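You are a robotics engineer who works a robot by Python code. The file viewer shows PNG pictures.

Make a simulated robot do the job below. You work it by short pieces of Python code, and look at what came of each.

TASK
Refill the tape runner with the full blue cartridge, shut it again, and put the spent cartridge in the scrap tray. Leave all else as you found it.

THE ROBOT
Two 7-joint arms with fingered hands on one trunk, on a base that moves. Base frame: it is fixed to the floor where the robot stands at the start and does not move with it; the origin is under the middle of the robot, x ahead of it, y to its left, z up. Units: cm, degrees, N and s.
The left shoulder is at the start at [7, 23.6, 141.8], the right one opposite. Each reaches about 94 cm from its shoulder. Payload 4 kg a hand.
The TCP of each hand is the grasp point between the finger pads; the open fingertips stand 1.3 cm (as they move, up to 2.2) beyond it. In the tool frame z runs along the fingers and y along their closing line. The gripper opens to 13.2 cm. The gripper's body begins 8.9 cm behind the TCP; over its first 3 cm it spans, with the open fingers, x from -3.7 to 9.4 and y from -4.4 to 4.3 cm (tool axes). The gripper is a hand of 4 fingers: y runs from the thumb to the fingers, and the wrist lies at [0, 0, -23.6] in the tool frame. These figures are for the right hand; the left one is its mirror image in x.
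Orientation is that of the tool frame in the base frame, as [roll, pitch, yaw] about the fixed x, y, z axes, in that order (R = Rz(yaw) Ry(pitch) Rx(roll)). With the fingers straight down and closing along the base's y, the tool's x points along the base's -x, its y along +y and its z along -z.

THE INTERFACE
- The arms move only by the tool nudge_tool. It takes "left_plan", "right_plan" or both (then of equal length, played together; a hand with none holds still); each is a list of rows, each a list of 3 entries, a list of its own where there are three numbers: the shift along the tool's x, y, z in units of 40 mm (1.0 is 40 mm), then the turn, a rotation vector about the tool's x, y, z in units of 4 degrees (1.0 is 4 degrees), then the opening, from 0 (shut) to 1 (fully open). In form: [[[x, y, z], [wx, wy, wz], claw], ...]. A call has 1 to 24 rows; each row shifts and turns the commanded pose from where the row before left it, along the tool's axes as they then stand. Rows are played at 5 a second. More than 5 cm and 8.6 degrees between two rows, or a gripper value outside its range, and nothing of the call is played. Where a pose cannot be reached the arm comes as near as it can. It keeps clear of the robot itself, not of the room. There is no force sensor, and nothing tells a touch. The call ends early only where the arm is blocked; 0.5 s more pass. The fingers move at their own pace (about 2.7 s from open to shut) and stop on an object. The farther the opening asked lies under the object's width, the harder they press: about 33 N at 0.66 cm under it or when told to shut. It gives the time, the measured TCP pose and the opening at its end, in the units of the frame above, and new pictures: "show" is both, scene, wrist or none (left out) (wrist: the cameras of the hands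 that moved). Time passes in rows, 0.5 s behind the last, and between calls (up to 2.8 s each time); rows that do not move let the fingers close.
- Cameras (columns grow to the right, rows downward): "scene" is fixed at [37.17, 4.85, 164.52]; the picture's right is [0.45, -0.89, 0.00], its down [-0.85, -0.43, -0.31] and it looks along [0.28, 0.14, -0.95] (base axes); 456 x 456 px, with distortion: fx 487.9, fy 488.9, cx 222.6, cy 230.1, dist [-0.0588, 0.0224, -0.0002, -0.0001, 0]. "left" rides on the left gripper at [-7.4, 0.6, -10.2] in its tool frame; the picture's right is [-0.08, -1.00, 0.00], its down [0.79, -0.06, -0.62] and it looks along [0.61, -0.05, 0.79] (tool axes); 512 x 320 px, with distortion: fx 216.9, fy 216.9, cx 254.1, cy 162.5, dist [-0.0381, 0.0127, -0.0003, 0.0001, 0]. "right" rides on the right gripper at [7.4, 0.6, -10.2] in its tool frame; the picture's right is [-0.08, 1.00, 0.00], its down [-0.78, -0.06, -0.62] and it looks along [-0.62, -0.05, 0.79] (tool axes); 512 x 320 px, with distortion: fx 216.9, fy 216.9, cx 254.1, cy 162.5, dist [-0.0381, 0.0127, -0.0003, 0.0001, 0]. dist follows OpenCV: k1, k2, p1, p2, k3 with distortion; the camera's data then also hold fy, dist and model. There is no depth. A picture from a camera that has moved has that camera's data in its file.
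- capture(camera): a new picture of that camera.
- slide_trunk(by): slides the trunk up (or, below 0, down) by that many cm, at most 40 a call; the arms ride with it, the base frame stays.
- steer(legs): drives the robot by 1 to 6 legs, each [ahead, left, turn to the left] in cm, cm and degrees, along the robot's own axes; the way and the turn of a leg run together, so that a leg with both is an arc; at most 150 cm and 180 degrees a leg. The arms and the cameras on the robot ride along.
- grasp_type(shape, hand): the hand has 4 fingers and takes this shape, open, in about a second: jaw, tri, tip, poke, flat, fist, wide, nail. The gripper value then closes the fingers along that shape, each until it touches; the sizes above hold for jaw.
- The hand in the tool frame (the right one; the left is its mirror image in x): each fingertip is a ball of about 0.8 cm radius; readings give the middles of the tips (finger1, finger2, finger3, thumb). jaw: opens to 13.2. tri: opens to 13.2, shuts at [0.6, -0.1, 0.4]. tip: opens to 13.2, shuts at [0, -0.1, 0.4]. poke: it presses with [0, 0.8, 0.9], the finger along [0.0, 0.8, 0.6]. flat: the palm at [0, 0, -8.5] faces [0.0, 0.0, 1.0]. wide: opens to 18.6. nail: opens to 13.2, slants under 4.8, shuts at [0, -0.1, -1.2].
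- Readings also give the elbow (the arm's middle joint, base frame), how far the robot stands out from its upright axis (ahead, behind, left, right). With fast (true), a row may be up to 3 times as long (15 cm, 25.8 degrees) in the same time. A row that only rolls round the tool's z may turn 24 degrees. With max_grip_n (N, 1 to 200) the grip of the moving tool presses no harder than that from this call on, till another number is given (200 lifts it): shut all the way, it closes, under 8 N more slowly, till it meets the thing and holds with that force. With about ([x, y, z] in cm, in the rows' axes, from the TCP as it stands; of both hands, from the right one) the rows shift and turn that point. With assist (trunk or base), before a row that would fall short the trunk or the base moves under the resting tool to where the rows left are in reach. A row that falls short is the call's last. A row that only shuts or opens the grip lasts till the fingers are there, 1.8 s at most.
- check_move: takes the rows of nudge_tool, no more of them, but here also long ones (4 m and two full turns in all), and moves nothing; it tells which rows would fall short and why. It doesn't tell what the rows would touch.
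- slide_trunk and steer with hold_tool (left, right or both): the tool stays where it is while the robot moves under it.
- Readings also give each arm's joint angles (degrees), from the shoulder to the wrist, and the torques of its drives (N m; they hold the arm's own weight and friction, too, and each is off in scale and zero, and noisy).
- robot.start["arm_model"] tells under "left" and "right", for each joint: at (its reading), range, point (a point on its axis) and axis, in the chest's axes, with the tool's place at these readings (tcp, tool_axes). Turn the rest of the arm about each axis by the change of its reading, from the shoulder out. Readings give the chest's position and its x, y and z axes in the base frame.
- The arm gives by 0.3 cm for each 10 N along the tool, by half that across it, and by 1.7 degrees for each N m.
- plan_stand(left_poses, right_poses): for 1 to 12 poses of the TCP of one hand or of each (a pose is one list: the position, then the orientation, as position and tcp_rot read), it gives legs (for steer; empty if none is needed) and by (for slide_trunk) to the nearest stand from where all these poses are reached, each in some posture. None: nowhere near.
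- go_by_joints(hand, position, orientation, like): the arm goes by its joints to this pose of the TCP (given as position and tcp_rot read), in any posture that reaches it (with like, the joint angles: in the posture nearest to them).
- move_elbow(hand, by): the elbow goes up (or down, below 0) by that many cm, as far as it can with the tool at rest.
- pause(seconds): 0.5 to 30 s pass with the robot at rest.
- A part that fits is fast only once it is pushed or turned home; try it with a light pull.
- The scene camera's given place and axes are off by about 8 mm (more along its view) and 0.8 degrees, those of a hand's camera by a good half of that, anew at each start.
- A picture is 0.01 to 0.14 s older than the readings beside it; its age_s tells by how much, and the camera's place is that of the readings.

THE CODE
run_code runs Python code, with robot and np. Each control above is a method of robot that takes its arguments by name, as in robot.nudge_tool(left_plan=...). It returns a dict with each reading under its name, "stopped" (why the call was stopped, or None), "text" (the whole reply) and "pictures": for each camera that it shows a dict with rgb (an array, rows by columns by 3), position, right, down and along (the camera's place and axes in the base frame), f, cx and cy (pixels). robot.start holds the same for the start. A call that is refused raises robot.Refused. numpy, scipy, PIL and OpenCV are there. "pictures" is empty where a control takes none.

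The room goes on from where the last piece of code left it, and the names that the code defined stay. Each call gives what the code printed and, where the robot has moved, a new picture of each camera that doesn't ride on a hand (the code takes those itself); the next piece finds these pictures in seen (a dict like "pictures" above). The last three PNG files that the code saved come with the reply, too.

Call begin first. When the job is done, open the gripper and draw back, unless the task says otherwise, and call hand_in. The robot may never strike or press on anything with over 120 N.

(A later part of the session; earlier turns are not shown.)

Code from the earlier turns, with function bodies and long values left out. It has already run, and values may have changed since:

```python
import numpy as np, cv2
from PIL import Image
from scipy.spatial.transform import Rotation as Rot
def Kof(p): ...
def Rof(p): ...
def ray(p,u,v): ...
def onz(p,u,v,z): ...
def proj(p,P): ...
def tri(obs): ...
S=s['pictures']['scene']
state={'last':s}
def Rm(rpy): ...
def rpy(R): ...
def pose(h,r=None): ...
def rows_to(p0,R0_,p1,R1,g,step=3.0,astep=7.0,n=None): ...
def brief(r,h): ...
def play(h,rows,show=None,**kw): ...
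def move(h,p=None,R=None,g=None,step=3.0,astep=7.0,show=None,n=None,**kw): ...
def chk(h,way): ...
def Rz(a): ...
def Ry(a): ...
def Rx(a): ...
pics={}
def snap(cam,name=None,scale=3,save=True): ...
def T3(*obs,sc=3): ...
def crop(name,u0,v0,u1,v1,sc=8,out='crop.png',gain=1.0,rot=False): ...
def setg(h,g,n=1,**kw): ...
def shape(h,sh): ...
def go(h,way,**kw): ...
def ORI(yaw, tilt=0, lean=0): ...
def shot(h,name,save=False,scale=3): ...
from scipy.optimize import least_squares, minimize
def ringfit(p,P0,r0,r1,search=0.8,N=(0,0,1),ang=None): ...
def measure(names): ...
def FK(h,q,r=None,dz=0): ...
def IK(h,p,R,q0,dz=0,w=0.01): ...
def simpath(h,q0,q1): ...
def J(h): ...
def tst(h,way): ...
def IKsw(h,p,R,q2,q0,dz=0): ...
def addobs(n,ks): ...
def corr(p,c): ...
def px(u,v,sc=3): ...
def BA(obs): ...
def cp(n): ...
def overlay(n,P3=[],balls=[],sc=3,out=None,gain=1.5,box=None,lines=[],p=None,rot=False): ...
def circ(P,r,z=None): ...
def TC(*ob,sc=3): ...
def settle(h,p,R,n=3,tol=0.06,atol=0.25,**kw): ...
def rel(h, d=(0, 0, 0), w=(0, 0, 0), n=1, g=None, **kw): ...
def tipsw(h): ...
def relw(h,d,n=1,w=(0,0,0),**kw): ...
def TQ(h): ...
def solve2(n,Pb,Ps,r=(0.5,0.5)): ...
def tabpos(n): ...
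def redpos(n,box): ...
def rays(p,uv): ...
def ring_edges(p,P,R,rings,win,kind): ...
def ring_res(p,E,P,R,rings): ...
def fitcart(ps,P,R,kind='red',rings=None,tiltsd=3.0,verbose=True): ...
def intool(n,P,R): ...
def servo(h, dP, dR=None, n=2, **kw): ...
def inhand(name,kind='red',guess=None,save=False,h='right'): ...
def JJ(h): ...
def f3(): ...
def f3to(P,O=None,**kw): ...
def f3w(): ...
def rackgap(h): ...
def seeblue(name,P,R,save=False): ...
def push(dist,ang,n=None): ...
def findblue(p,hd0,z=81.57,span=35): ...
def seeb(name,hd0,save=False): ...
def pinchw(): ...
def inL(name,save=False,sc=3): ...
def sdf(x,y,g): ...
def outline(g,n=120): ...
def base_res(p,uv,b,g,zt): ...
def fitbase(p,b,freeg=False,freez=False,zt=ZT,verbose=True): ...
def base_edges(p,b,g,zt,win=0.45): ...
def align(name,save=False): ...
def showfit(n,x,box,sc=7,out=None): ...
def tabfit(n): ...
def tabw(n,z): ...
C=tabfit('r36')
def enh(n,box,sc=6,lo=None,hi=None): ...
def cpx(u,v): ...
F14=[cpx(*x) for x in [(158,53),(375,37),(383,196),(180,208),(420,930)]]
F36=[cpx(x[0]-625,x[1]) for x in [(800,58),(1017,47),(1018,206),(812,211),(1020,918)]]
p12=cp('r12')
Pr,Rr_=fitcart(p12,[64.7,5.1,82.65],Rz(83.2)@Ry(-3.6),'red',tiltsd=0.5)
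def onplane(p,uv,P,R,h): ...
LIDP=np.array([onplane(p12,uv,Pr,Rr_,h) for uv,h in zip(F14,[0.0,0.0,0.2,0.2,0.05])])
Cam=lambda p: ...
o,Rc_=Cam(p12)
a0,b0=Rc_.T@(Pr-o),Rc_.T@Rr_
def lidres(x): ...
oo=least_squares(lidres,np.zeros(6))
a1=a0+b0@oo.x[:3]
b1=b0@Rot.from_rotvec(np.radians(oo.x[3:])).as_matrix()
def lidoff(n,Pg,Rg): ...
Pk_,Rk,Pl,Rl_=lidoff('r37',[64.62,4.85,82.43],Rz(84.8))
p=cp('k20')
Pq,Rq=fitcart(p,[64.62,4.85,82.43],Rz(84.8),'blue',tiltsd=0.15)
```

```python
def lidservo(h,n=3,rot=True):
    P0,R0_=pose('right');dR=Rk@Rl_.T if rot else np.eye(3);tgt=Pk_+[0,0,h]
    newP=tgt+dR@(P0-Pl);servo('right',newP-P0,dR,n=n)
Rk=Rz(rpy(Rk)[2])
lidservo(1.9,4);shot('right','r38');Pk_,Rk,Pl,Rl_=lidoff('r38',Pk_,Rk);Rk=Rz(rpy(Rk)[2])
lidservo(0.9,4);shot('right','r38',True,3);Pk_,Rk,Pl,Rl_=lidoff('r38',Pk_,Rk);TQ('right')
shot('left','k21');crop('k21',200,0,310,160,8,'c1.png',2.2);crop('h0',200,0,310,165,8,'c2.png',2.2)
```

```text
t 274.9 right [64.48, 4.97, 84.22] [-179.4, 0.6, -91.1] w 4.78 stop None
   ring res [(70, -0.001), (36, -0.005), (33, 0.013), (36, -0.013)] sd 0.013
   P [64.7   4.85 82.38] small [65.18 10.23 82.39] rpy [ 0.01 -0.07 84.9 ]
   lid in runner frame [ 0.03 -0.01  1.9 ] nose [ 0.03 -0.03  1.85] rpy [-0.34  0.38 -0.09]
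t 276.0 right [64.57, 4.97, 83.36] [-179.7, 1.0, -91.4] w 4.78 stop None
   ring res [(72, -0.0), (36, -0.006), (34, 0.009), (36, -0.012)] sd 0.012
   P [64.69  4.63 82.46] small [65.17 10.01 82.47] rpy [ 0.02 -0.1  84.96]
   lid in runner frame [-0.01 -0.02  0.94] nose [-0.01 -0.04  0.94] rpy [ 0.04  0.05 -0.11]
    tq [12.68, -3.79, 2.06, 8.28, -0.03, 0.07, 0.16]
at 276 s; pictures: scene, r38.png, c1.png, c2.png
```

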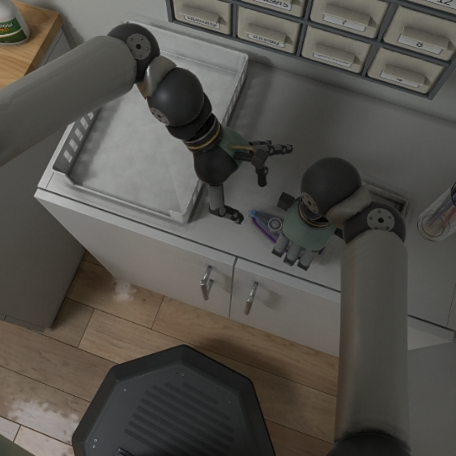

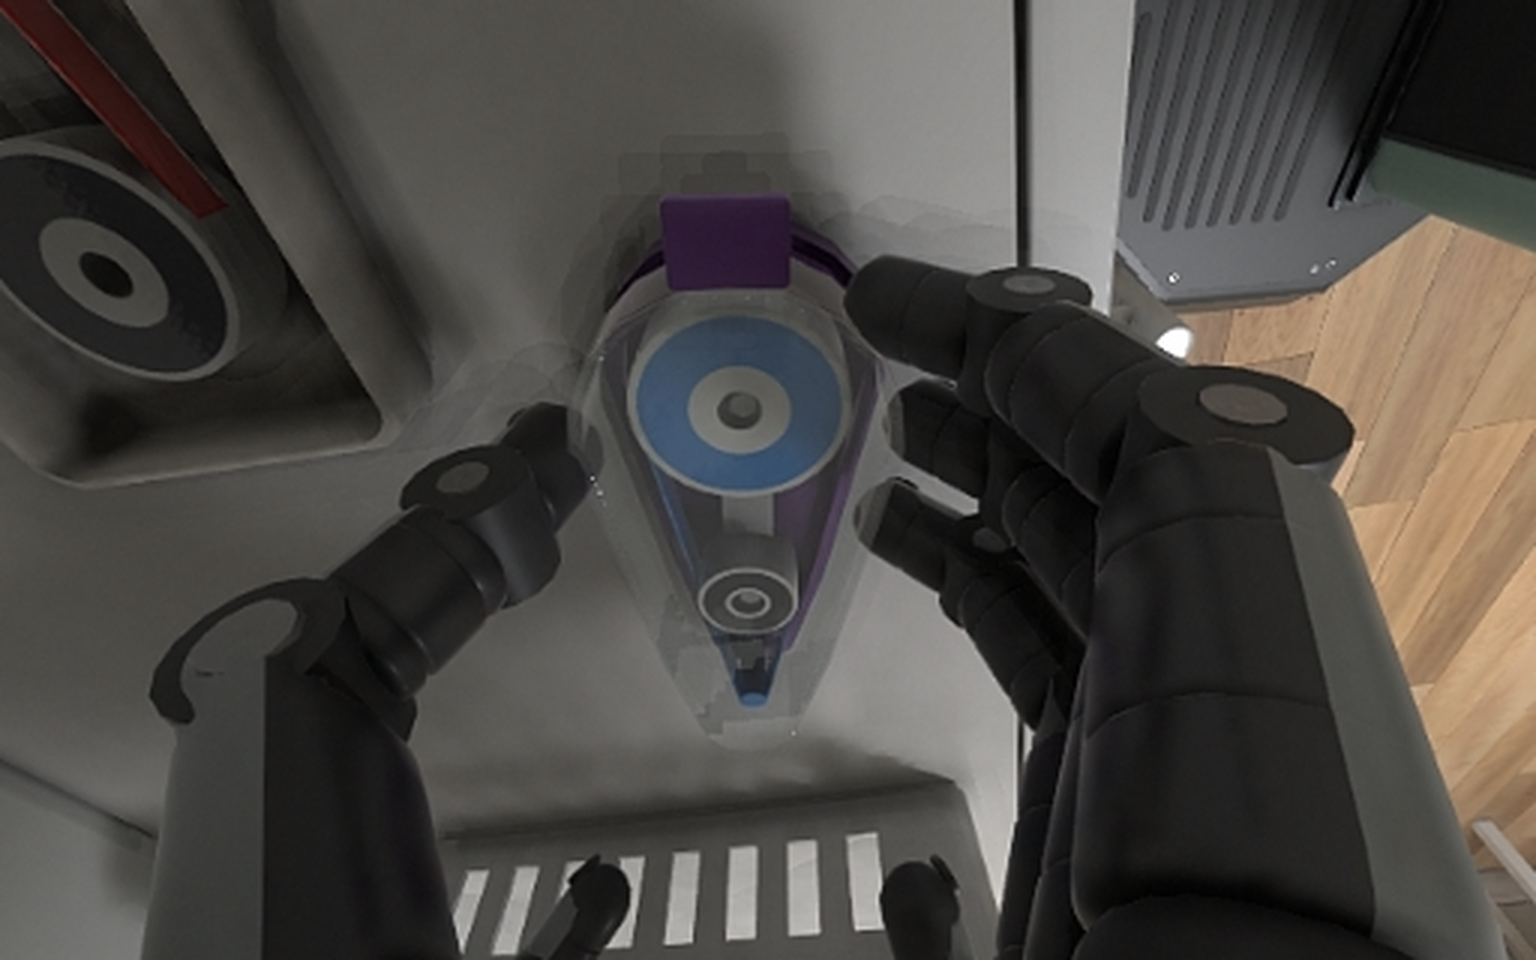

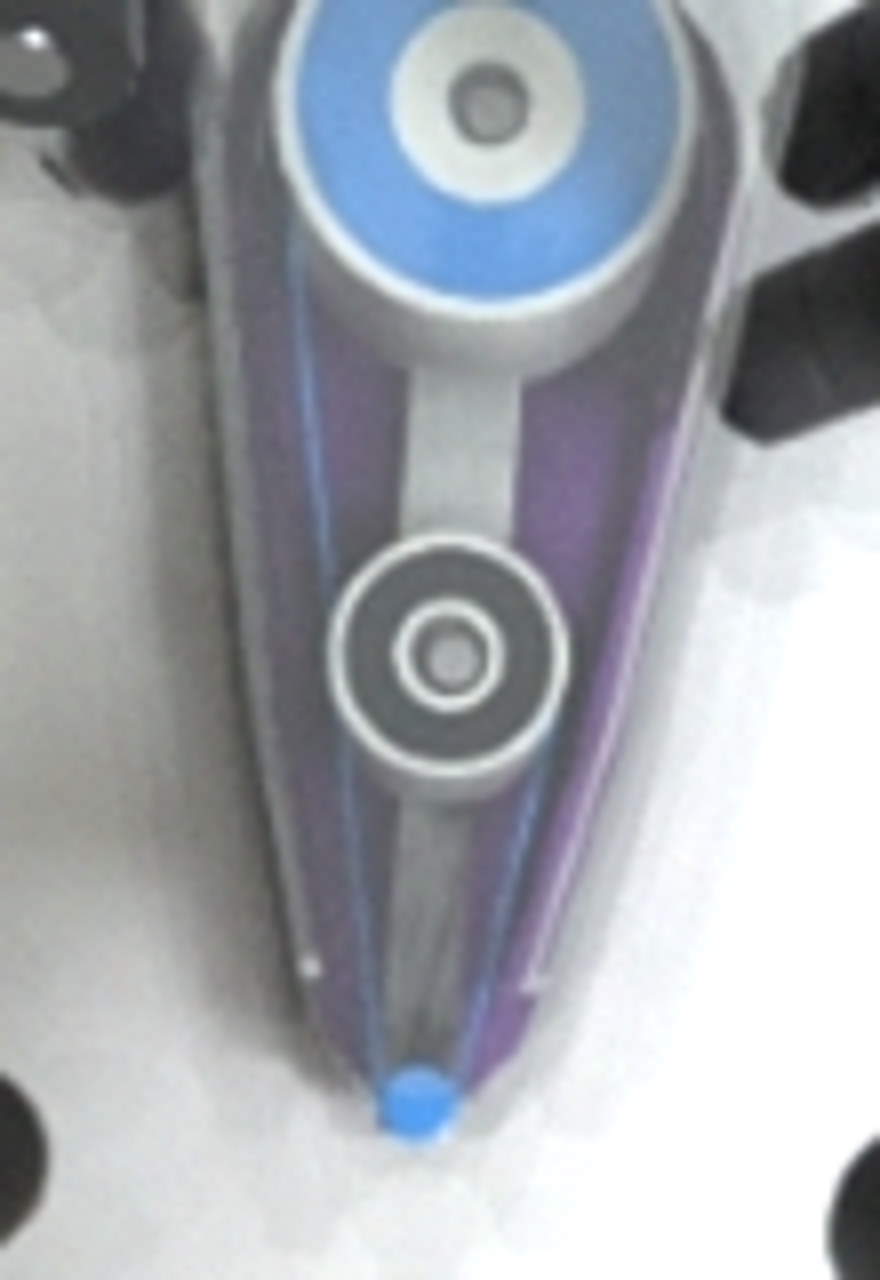

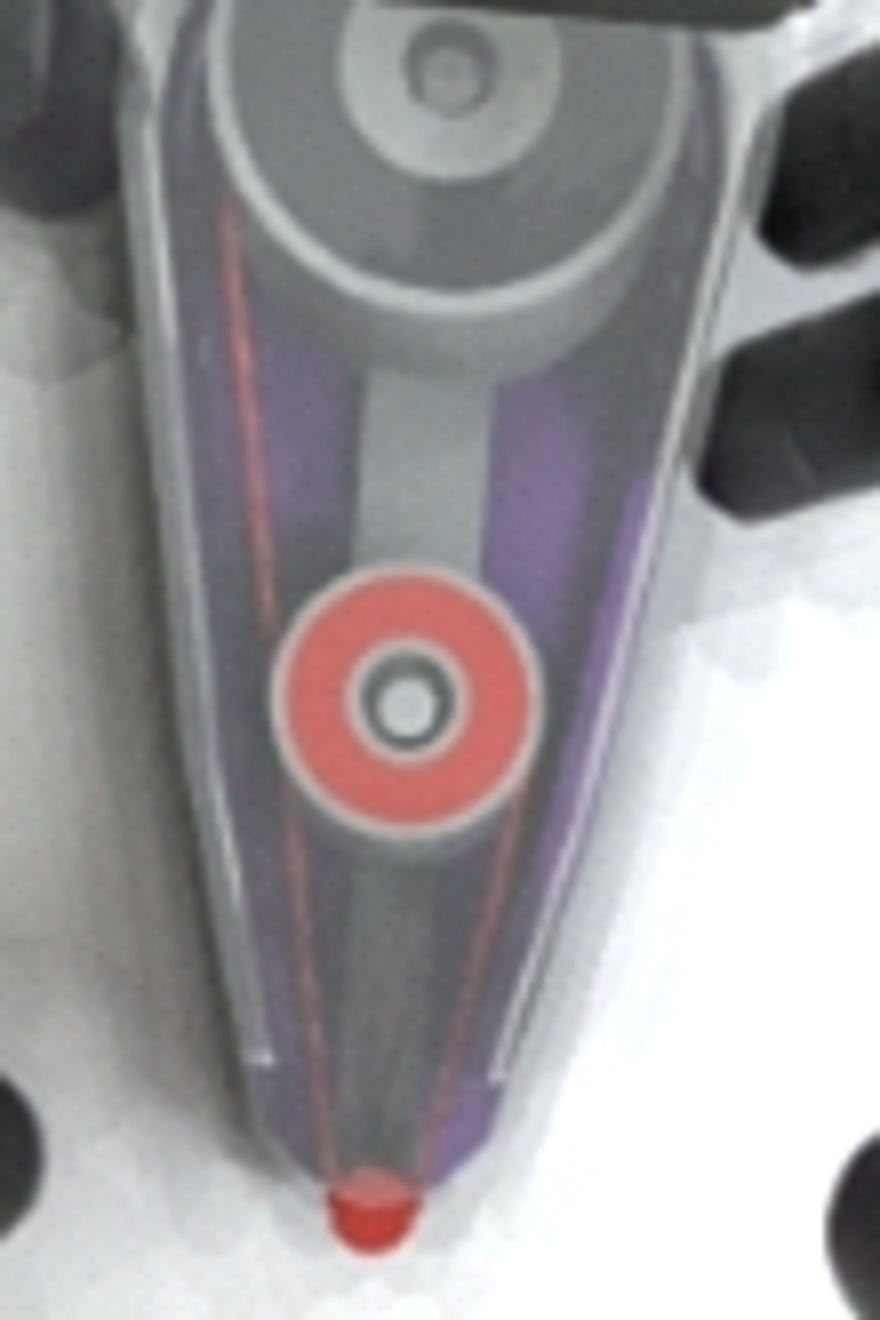

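```python
t0=np.array(state['last']['right_joint torques'])
def DQ(): print('    dq',np.array(state['last']['right_joint torques'])-t0)
relw('right',(-0.03,0,-0.38),n=3);shot('right','r39');Pk_,Rk,Pl,Rl_=lidoff('r39',Pk_,Rk);DQ();print(tabfit('r39').mean(0))
off=(Pk_-Pl)[:2]
relw('right',(off[0],off[1],-0.3),n=3);shot('right','r39');Pk_,Rk,Pl,Rl_=lidoff('r39',Pk_,Rk);DQ();print(tabfit('r39').mean(0))
relw('right',(0,0,-0.2),n=3);shot('right','r39',True,3);Pk_,Rk,Pl,Rl_=lidoff('r39',Pk_,Rk);DQ();print(tabfit('r39').mean(0))
shot('left','k22');crop('k22',200,0,310,160,8,'c1.png',2.2)
```

```text
t 277.1 right [64.51, 4.96, 82.9] [-179.7, 1.0, -91.4] w 4.78 stop None
   ring res [(72, 0.001), (36, -0.003), (31, 0.014), (36, -0.016)] sd 0.012
   P [64.62  4.85 82.45] small [65.09 10.23 82.46] rpy [ 0.04 -0.14 84.91]
   lid in runner frame [-0.08  0.03  0.5 ] nose [-0.08  0.01  0.5 ] rpy [ 0.09  0.02 -0.11]
    dq [-0.29  0.2  -0.15  0.46 -0.02  0.01  0.09]
[241.76  80.8 ]
t 278.2 right [64.54, 5.08, 82.54] [-179.7, 0.9, -91.4] w 4.78 stop None
   ring res [(72, 0.0), (36, -0.005), (36, 0.011), (36, -0.017)] sd 0.011
   P [64.73  5.01 82.43] small [65.19 10.39 82.46] rpy [ 0.05 -0.26 85.03]
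   lid in runner frame [-0.08  0.05  0.23] nose [-0.08  0.    0.2 ] rpy [ 0.04  0.19 -0.32]
    dq [-0.66 -0.55  0.41  0.34 -0.1  -0.08  0.06]
[241.66  80.8 ]
t 278.9 right [64.51, 5.06, 82.4] [-179.7, 1.0, -91.4] w 4.78 stop None
   ring res [(72, 0.002), (36, -0.007), (34, 0.013), (36, -0.015)] sd 0.014
   P [64.76  4.88 82.35] small [65.23 10.26 82.36] rpy [ 0.04 -0.1  85.07]
   lid in runner frame [-0.06  0.06  0.07] nose [-0.06  0.02  0.06] rpy [ 0.05  0.11 -0.31]
    dq [-0.11  0.17  0.11 -0.14  0.03  0.04  0.06]
[241.74  80.87]
at 279 s; pictures: scene, r39.png, c1.png
```

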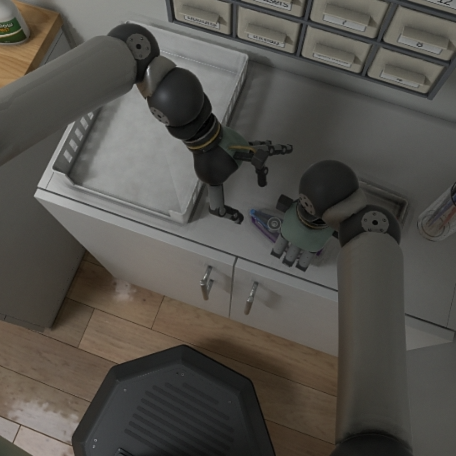

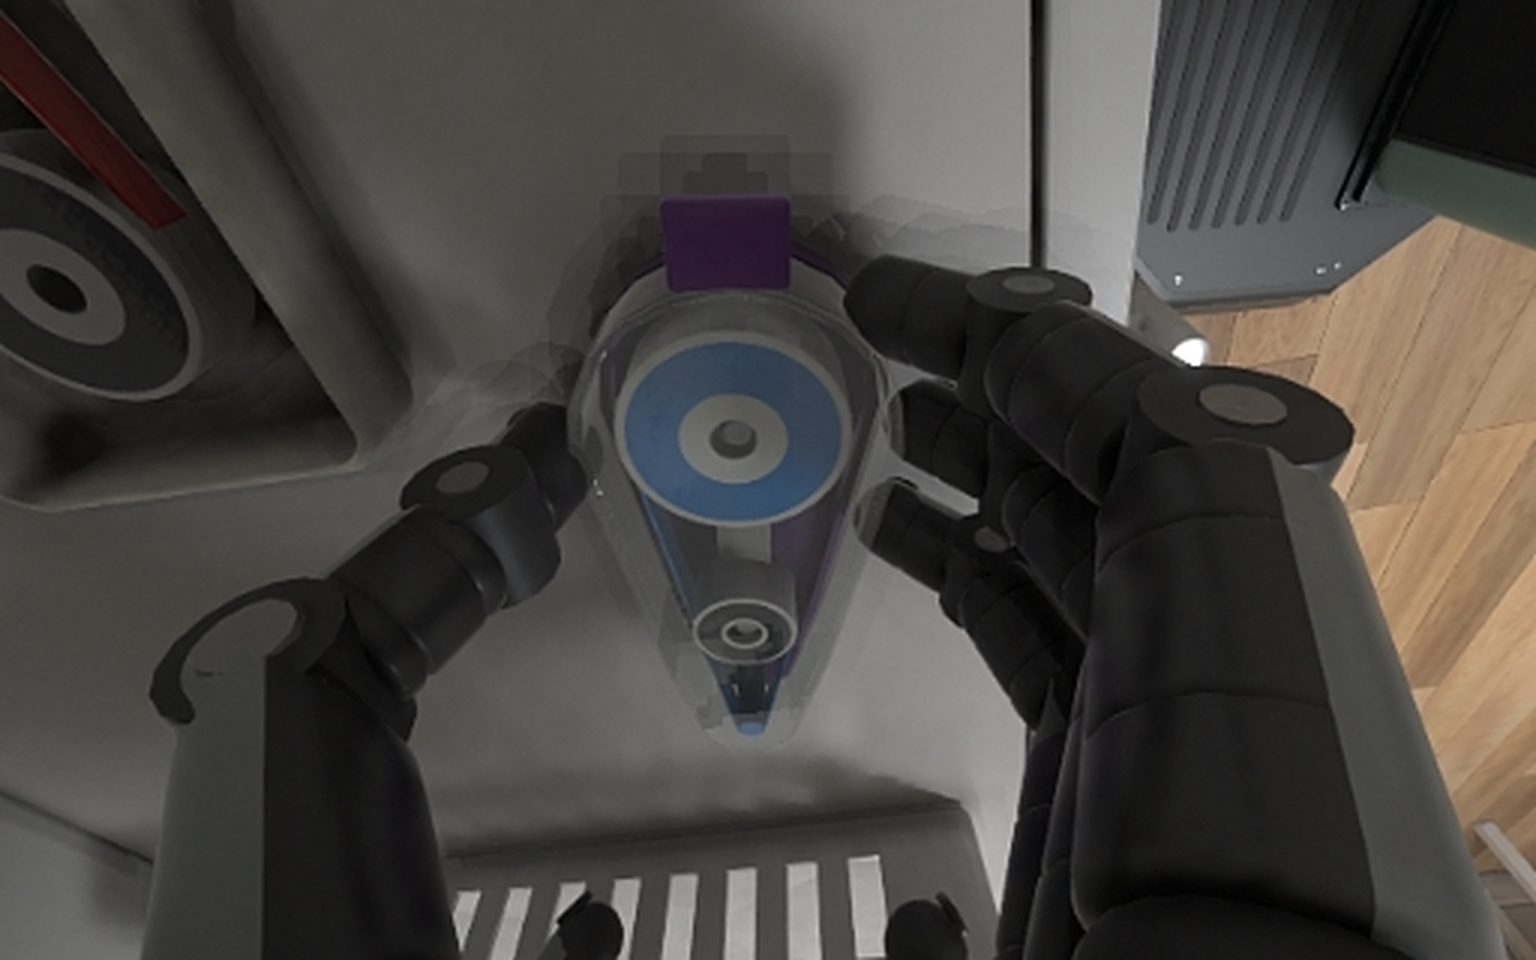

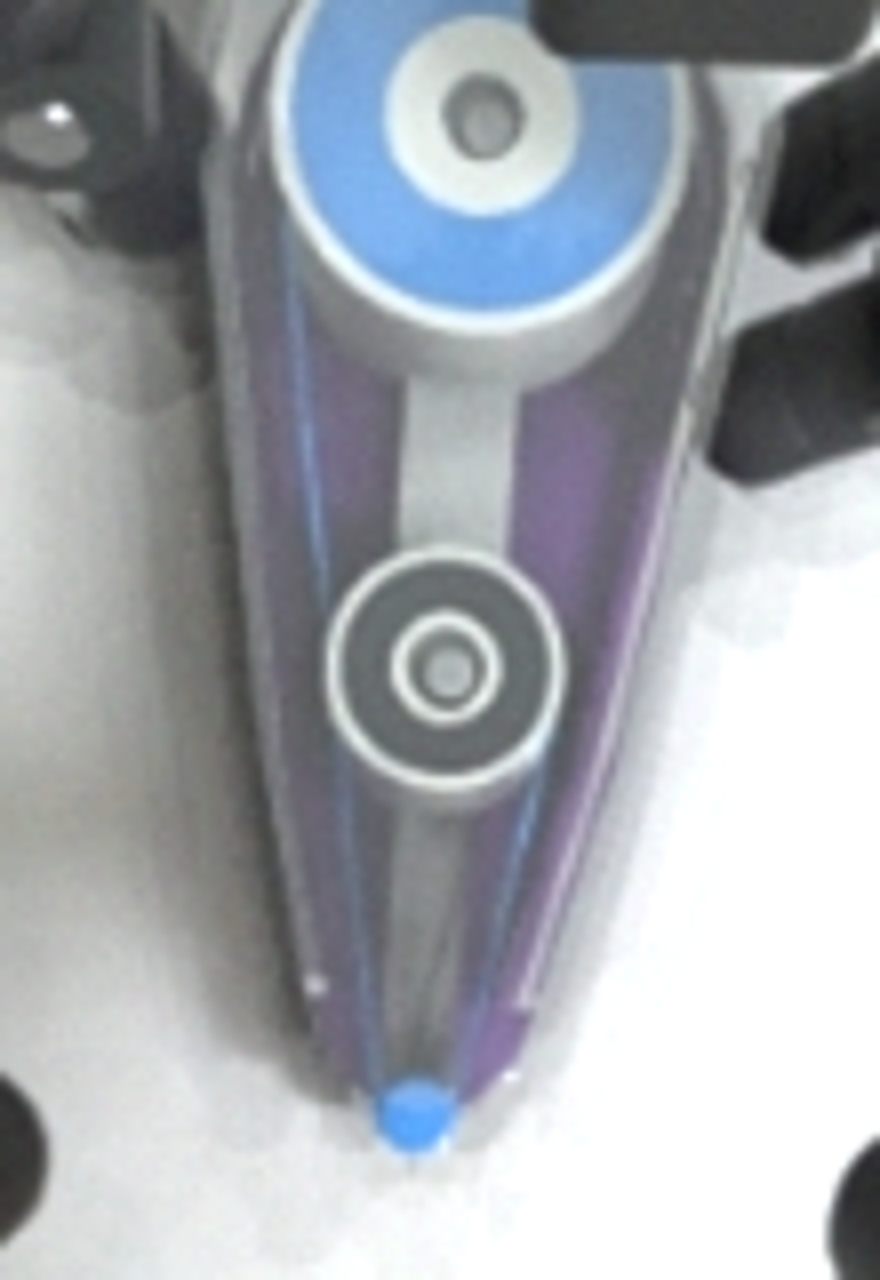

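```python
tot=0
for i in range(5):
    relw('right',(0,0,-0.18),n=2);tot+=0.18;DQ();shot('right','r40');Pk_,Rk,Pl,Rl_=lidoff('r40',Pk_,Rk);print(tabfit('r40').mean(0))
    dq=np.array(state['last']['right_joint torques'])-t0
    if dq[0]<-6: break
relw('right',(0,0,tot),n=3);DQ()
relw('right',(0,0,0.5),n=3);DQ();shot('right','r41',True,3);Pk_,Rk,Pl,Rl_=lidoff('r41',Pk_+[0,0,0.4],Rk)
```

```text
t 279.5 right [64.55, 5.06, 82.36] [-179.8, 1.0, -91.4] w 4.78 stop None
    dq [-0.99 -0.07  0.43 -1.34  0.03  0.09 -0.01]
   ring res [(72, 0.002), (36, -0.006), (34, 0.013), (36, -0.014)] sd 0.013
   P [64.81  4.9  82.36] small [65.26 10.28 82.37] rpy [ 0.02 -0.1  85.14]
   lid in runner frame [-0.08  0.07  0.03] nose [-0.08  0.02  0.01] rpy [ 0.14  0.14 -0.35]
[241.84  81.3 ]
t 280.1 right [64.44, 5.24, 82.26] [-179.8, 1.0, -91.4] w 4.78 stop None
    dq [-2.08  1.13 -0.26 -2.25  0.08  0.25  0.05]
   ring res [(72, 0.001), (36, -0.006), (34, 0.012), (36, -0.012)] sd 0.014
   P [64.75  4.95 82.42] small [65.21 10.33 82.43] rpy [-0.01 -0.1  85.12]
   lid in runner frame [-0.08  0.08 -0.  ] nose [-0.08  0.03 -0.  ] rpy [ 0.09  0.   -0.33]
[241.52  81.36]
t 280.6 right [64.45, 5.24, 82.22] [-179.7, 1.0, -91.4] w 4.78 stop None
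    dq [-3.28  1.66 -0.68 -3.43  0.29  0.54  0.05]
   ring res [(72, -0.0), (36, -0.007), (34, 0.011), (36, -0.018)] sd 0.014
   P [64.75  4.95 82.4 ] small [65.21 10.33 82.42] rpy [-0.03 -0.14 85.14]
   lid in runner frame [-0.07  0.07 -0.03] nose [-0.08  0.02 -0.04] rpy [ 0.06  0.02 -0.32]
[241.47  81.62]
t 281.2 right [64.72, 5.18, 82.25] [-179.6, 1.1, -91.2] w 4.78 stop None
    dq [-3.93  1.46 -0.49 -4.41  0.29  0.53  0.03]
   ring res [(72, -0.001), (36, -0.006), (34, 0.011), (36, -0.016)] sd 0.013
   P [64.65  4.84 82.42] small [65.11 10.22 82.44] rpy [-0.03 -0.22 85.15]
   lid in runner frame [-0.08  0.07 -0.05] nose [-0.08  0.02 -0.06] rpy [ 0.04  0.04 -0.29]
[241.83  81.93]
t 281.8 right [64.74, 5.2, 82.21] [-179.6, 1.1, -91.2] w 4.78 stop None
    dq [-5.14  2.55 -0.65 -5.73  0.39  0.9   0.05]
   ring res [(72, 0.001), (36, -0.005), (36, 0.008), (36, -0.017)] sd 0.013
   P [64.68  4.86 82.41] small [65.13 10.24 82.43] rpy [-0.03 -0.2  85.16]
   lid in runner frame [-0.07  0.06 -0.08] nose [-0.07  0.02 -0.09] rpy [ 0.03  0.02 -0.27]
[241.71  82.01]
t 282.9 right [64.49, 5.09, 82.4] [-179.9, 0.9, -91.2] w 4.78 stop None
    dq [-0.52  0.25 -0.18  0.68 -0.01  0.03  0.05]
t 283.8 right [64.57, 5.1, 82.92] [-179.8, 0.9, -91.2] w 4.73 stop None
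    dq [ 0.05 -0.89  0.34  0.05 -0.07 -0.05  0.01]
   ring res [(72, 0.001), (36, -0.006), (35, 0.012), (36, -0.013)] sd 0.013
   P [64.76  4.89 82.88] small [65.21 10.27 82.89] rpy [-0.23 -0.15 85.22]
   lid in runner frame [-0.08  0.06  0.03] nose [-0.08  0.03  0.02] rpy [ 0.29  0.09 -0.23]
at 284 s; pictures: scene, r41.png
```

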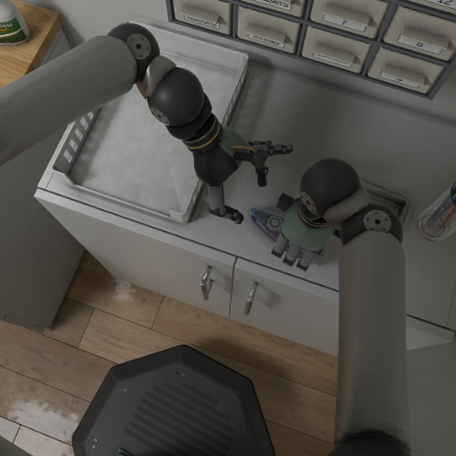

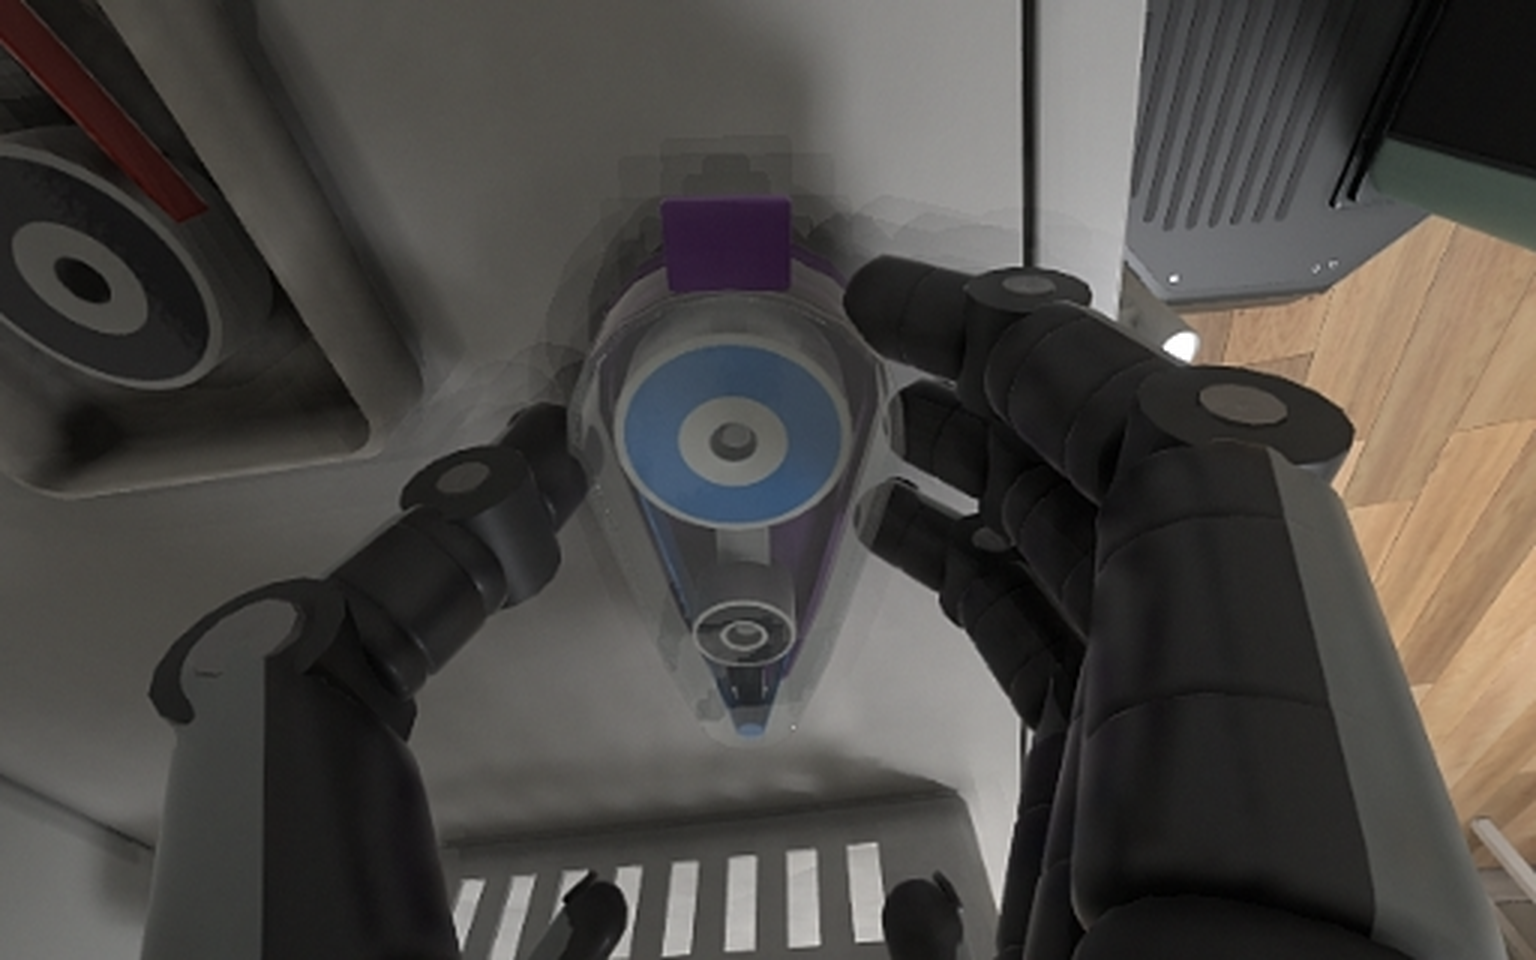

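```python
r=go('left',[([65.5,19,93],ORI(-95,33))],step=2);JJ('left')
relw('right',(65.47-Pk_[0],9.99-Pk_[1],0.1),n=6,w=(0,0,-0.5));shot('right','r42');Pk_,Rk,Pl,Rl_=lidoff('r42',[65.47,9.99,83.0],Rk);JJ('right')
t0=np.array(state['last']['right_joint torques'])
relw('right',(0,0,82.5-Pk_[2]),n=3);DQ()
for i in range(4):
    relw('right',(0,0,-0.15),n=2);DQ();dq=np.array(state['last']['right_joint torques'])-t0
    if dq[3]<-1.3: break
relw('right',(0,0,0.12),n=1)
setg('right',0.58,n=5)
relw('right',(0,0,3.5),n=4);shot('right','r43',True,3);Pk_,Rk=fitcart(cp('r43'),[65.47,9.99,82.43],Rk,'blue',tiltsd=1)
```

```text
t 285.2 left [65.42, 19.16, 92.93] [179.8, 33.1, 85.0] w 5.92 stop None
   q [35.3, 30.2, -45.4, 77.5, -74.2, -14.3, 105.6] elbow [ 41.7   49.24 121.77] j5 [ 67.07  37.45 118.33] wrist [ 66.09  31.8  112.96]
t 286.8 right [65.29, 10.25, 83.12] [-179.8, 0.9, -91.2] w 4.73 stop None
   ring res [(72, 0.001), (36, -0.006), (34, 0.013), (36, -0.013)] sd 0.013
   P [65.48 10.17 83.02] small [65.94 15.55 83.04] rpy [-0.23 -0.15 85.14]
   lid in runner frame [-0.08  0.06  0.03] nose [-0.08  0.03  0.02] rpy [ 0.51  0.07 -0.22]
   q [20.7, -4.7, -27.0, 62.5, -37.8, -80.2, -114.3] elbow [ 36.79  -9.1  114.62] j5 [ 61.51   2.8  108.13] wrist [ 64.86   9.8  106.94]
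t 287.9 right [65.43, 10.23, 82.65] [-179.8, 0.9, -91.2] w 4.73 stop None
    dq [-0.03  0.28  0.09 -0.1  -0.01  0.01 -0.01]
t 289.1 right [65.22, 10.15, 82.35] [-179.8, 0.9, -91.2] w 4.73 stop None
    dq [-1.9   0.89  0.61 -0.59 -0.21 -0.25  0.  ]
t 289.8 right [65.26, 10.11, 82.32] [-179.9, 0.9, -91.2] w 4.73 stop None
    dq [-1.4   1.91  0.42 -1.67  0.04  0.03 -0.06]
t 290.1 right [65.23, 10.1, 82.33] [179.9, 1.0, -91.7] w 4.73 stop None
right g 0.58 w 7.66 [[2.2, 4.63, 0.53], [0.06, 4.61, 0.5], [-2.31, 4.61, 0.43], [0.02, -4.76, 0.36]] [65.26, 10.11, 82.31] None
t 293.5 right [65.19, 10.13, 85.71] [-179.9, 1.0, -91.7] w 7.67 stop None
   ring res [(72, 0.001), (36, -0.007), (36, 0.008), (36, -0.012)] sd 0.011
   P [65.44 10.01 82.46] small [65.94 15.39 82.46] rpy [-0.11 -0.   84.74]
at 293 s; pictures: scene, r43.png
```

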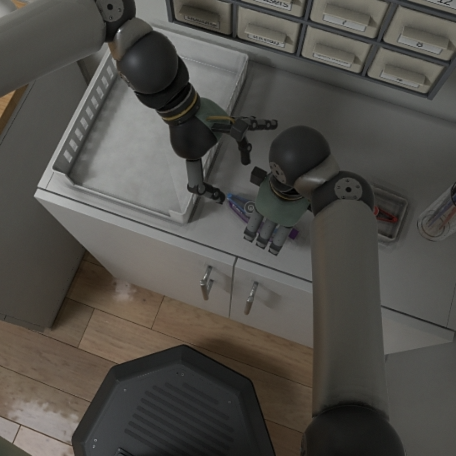

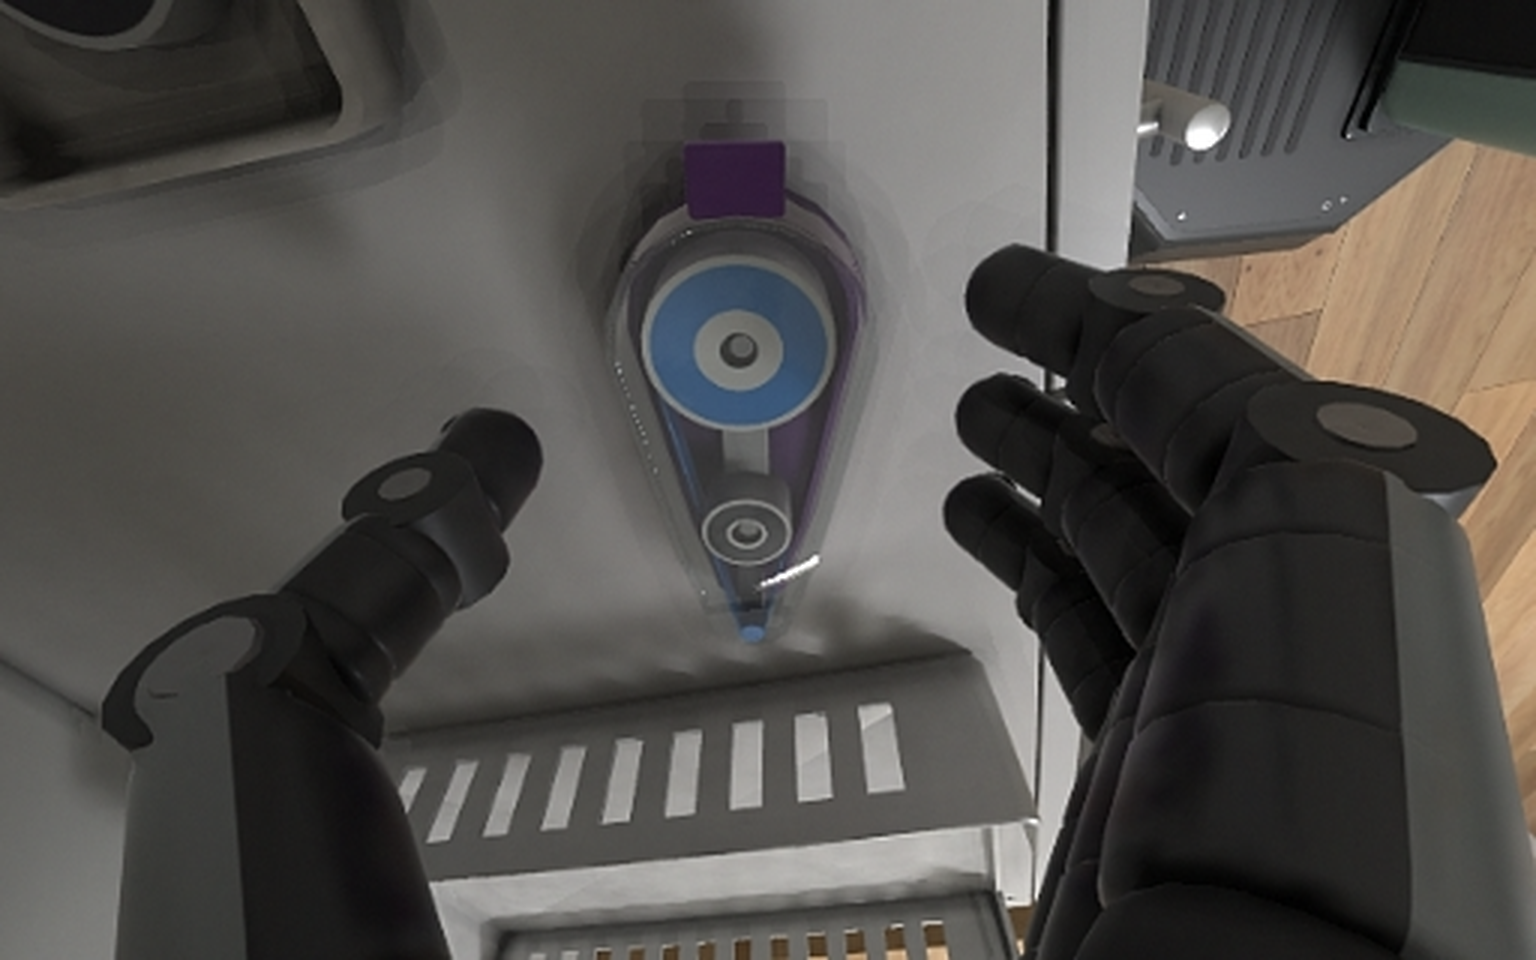

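```python
r1=go('left',[([68,25,96],ORI(-50,30)),([68,32,97],ORI(-10,25))]);JJ('left')
shape('left','jaw');setg('left',1.0,max_grip_n=200)
r2=go('right',[([66,-4,88],ORI(60,0)),([65,-5,92],ORI(0,5))]);JJ('right');setg('right',1.0,max_grip_n=200)
if r1 and r2:
    r=robot.steer(legs=[[-14,0,0]]); state['last']=r; brief(r,'left');brief(r,'right')
    tst('right',[([58,2,91],ORI(0,25)),([58,11,88],ORI(0,35)),([59.5,11.5,85],ORI(0,42))])
```

```text
t 296.2 left [68.03, 24.78, 96.1] [-179.8, 29.8, 129.9] w 5.93 stop None
t 297.9 left [67.97, 31.92, 96.99] [179.9, 25.0, 170.2] w 5.93 stop None
   q [9.3, 24.6, -11.0, 105.5, -74.3, -65.2, 172.5] elbow [ 30.26  47.62 115.04] j5 [ 56.94  40.96 121.27] wrist [ 57.95  33.62 118.68]
left jaw 13.14 [[-2.35, 7.49, 0.49], [0.0, 7.14, 0.54], [2.32, 7.44, 0.49], [0.01, -7.41, 0.48]]
left g 1.0 w 13.15 [[-2.35, 7.49, 0.49], [-0.03, 7.44, 0.53], [2.32, 7.44, 0.49], [0.03, -7.54, 0.42]] [67.96, 31.87, 97.02] None
t 300.8 right [65.89, -3.95, 87.91] [-179.9, 0.1, -119.9] w 7.67 stop None
t 303.1 right [65.14, -5.09, 92.01] [-180.0, 4.9, 180.0] w 7.67 stop None
   q [4.7, -1.8, -7.5, 96.8, -16.4, -96.9, -66.1] elbow [ 27.88 -11.89 111.5 ] j5 [ 55.71  -8.19 114.12] wrist [ 62.73  -5.04 115.69]
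right g 1.0 w 13.18 [[2.38, 7.48, 0.52], [0.02, 7.33, 0.54], [-2.18, 7.44, 0.6], [-0.02, -7.51, 0.39]] [65.16, -5.07, 92.01] None
t 306.4 left [53.9, 32.02, 97.04] [179.8, 25.0, 170.1] w 13.15 stop None
t 306.4 right [50.96, -4.91, 91.96] [-180.0, 4.9, -179.9] w 13.2 stop None
3 every row is in reach
at 306 s; pictures: scene
```

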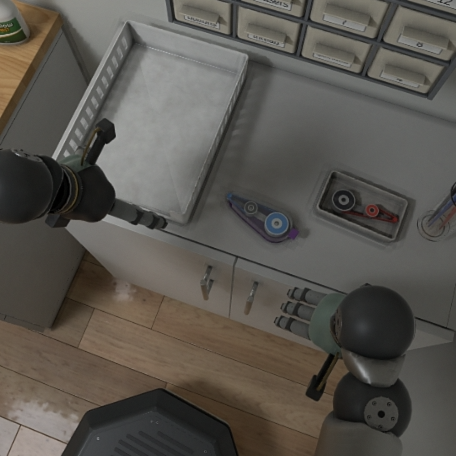

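```python
go('left',[([53,39,97],ORI(-15,20))])
r=go('right',[([58,2,91],ORI(0,25)),([58,11,88],ORI(0,35)),([60,11.5,84.6],ORI(0,42))],step=2)
shot('right','fin')
crop('fin',170,85,370,165,7,'c1.png',2.0,True);crop('b2',170,85,370,165,7,'c2.png',2.0,True)
Image.fromarray(np.vstack([np.array(Image.open('c1.png')),np.array(Image.open('c2.png'))])).save('cmp.png')
r=go('right',[([57,10,91],ORI(0,32)),([54,-4,94],ORI(0,15)),([50,-12,96],ORI(0,5))])
sc=robot.capture(camera='scene')['pictures']['scene']['rgb']
Image.fromarray(np.hstack([S['rgb'],sc])).resize((1824,912),Image.LANCZOS).save('ba.png')
import os; os.remove('c1.png'); os.remove('c2.png')
```

```text
t 308.3 left [53.01, 39.09, 96.92] [179.9, 20.1, 164.9] w 13.15 stop None
t 309.9 right [58.01, 2.03, 91.09] [-179.8, 25.1, -179.9] w 13.2 stop None
t 311.3 right [57.97, 10.97, 88.09] [-179.8, 35.0, -179.9] w 13.2 stop None
t 312.4 right [59.84, 11.6, 84.56] [179.5, 42.0, 179.8] w 13.2 stop None
t 313.4 right [57.24, 9.85, 91.02] [-180.0, 32.0, -179.9] w 13.2 stop None
t 314.9 right [53.88, -4.02, 93.93] [-179.9, 14.7, -179.9] w 13.2 stop None
t 316.2 right [49.84, -11.97, 96.04] [179.8, 5.4, 179.9] w 13.2 stop None
at 316 s; pictures: scene, cmp.png, ba.png
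```

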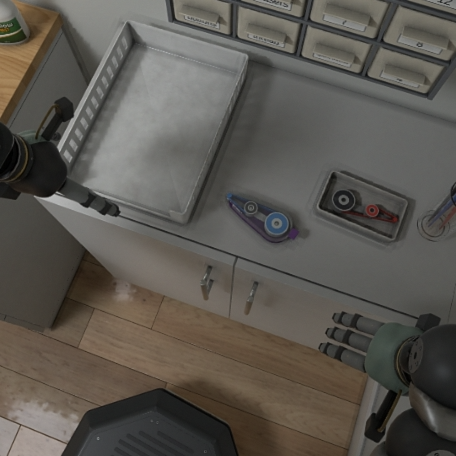

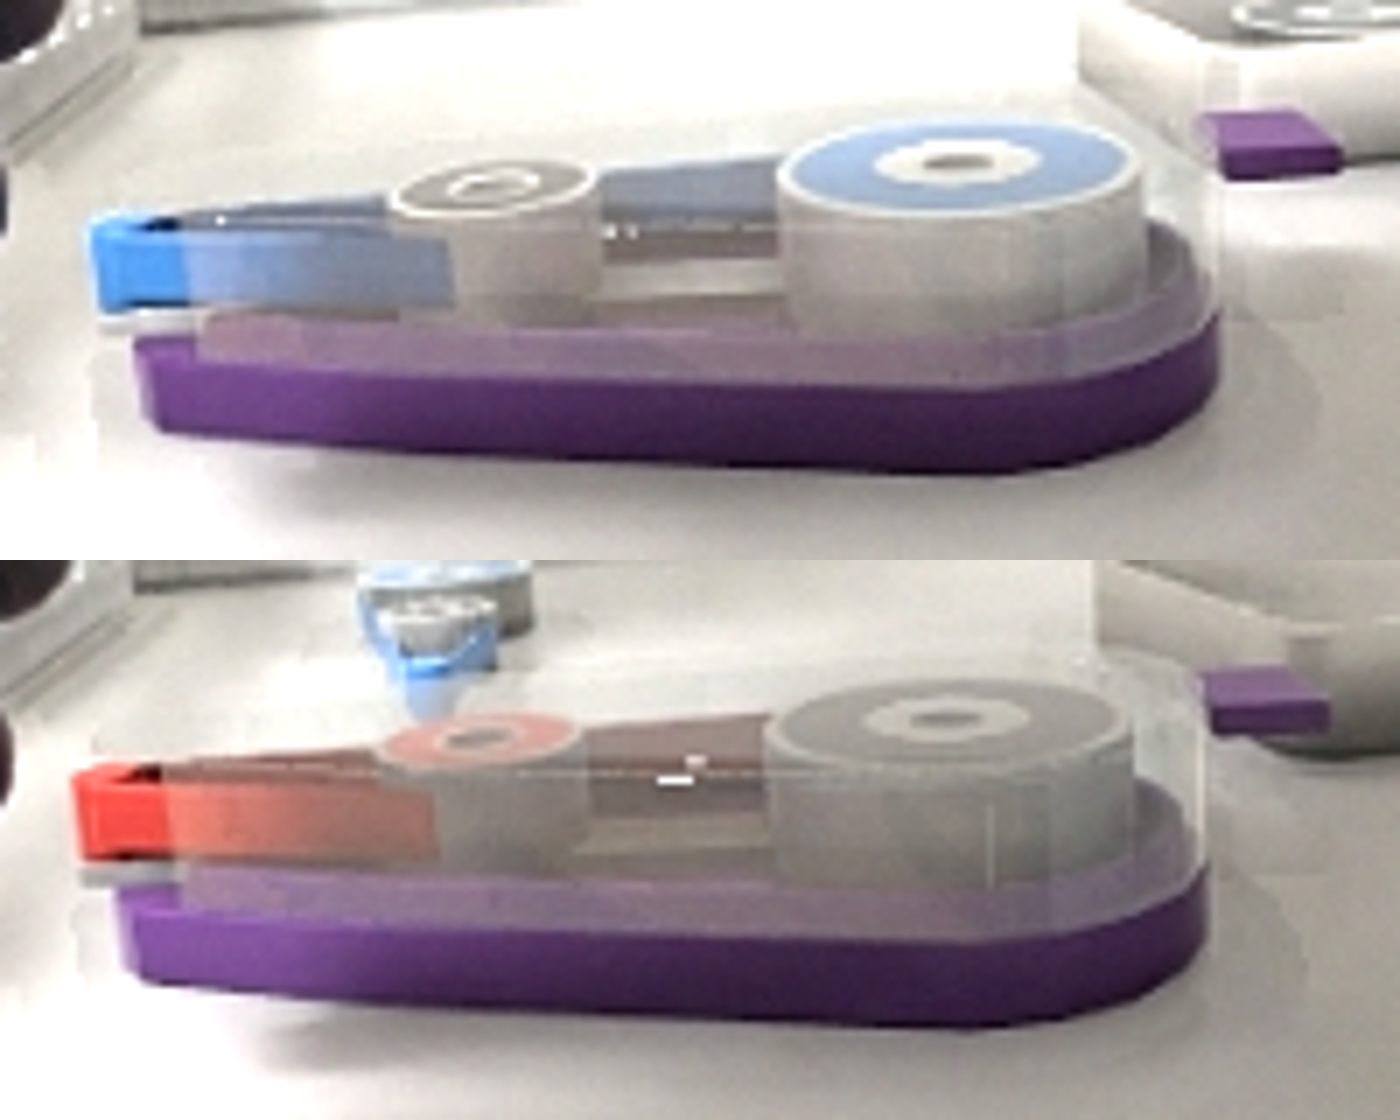

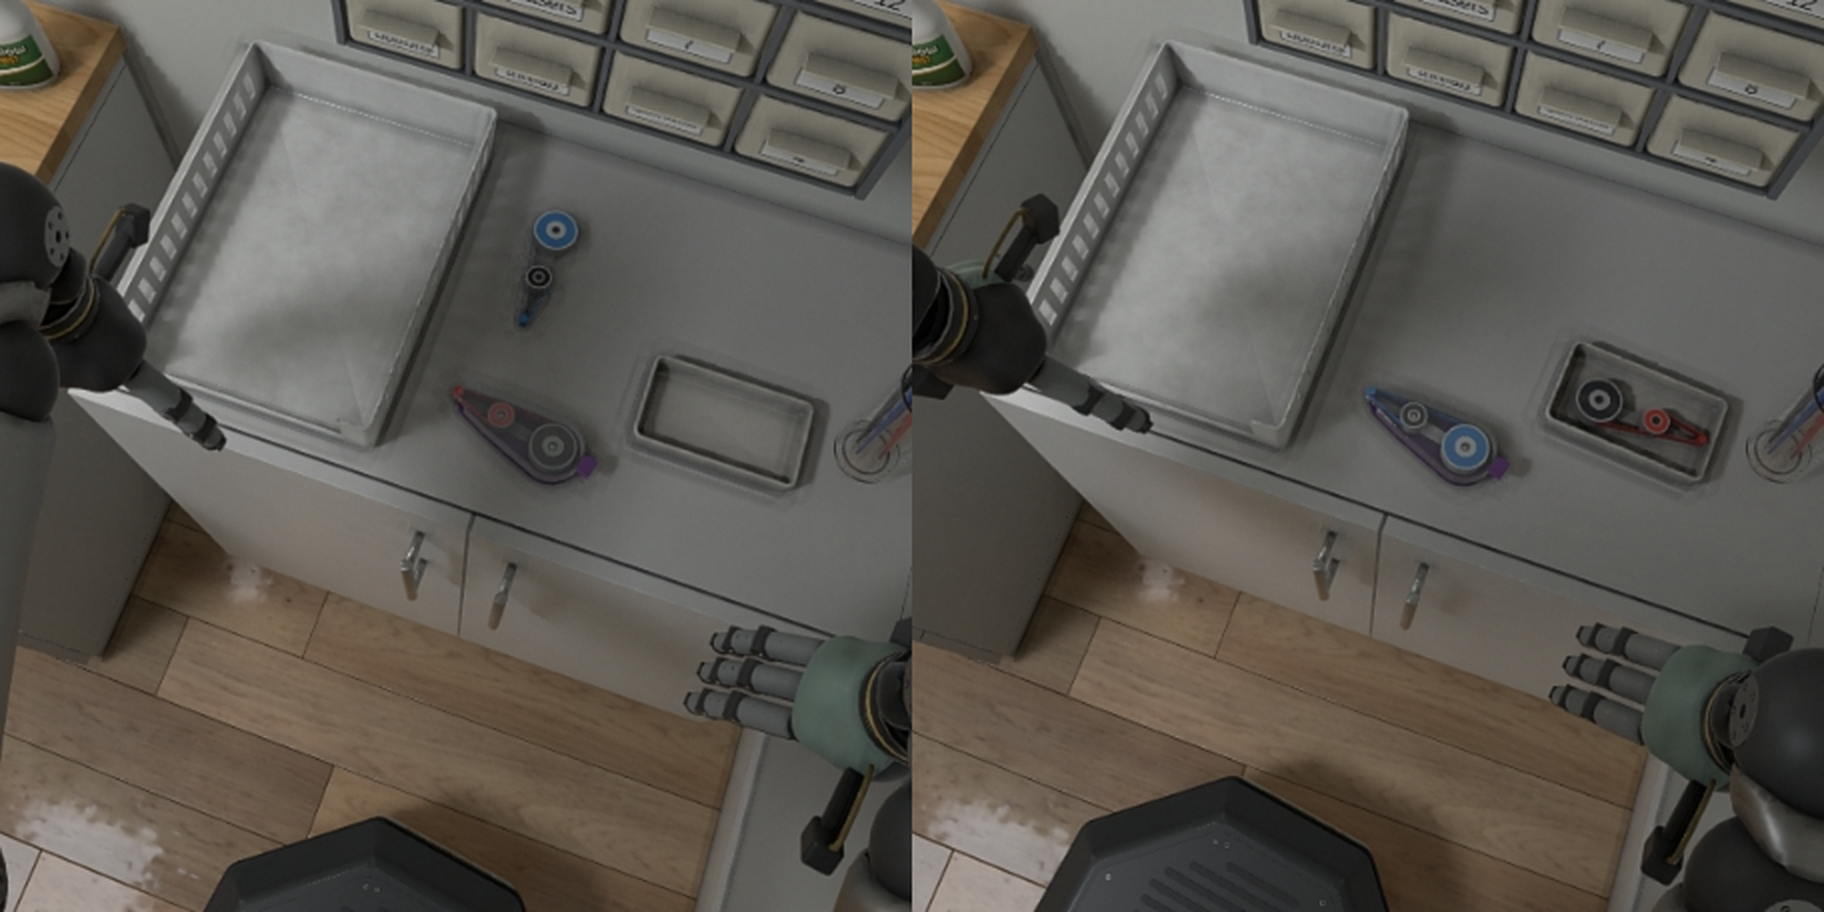

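Request:
hand_in()

```text
Handed in.
```

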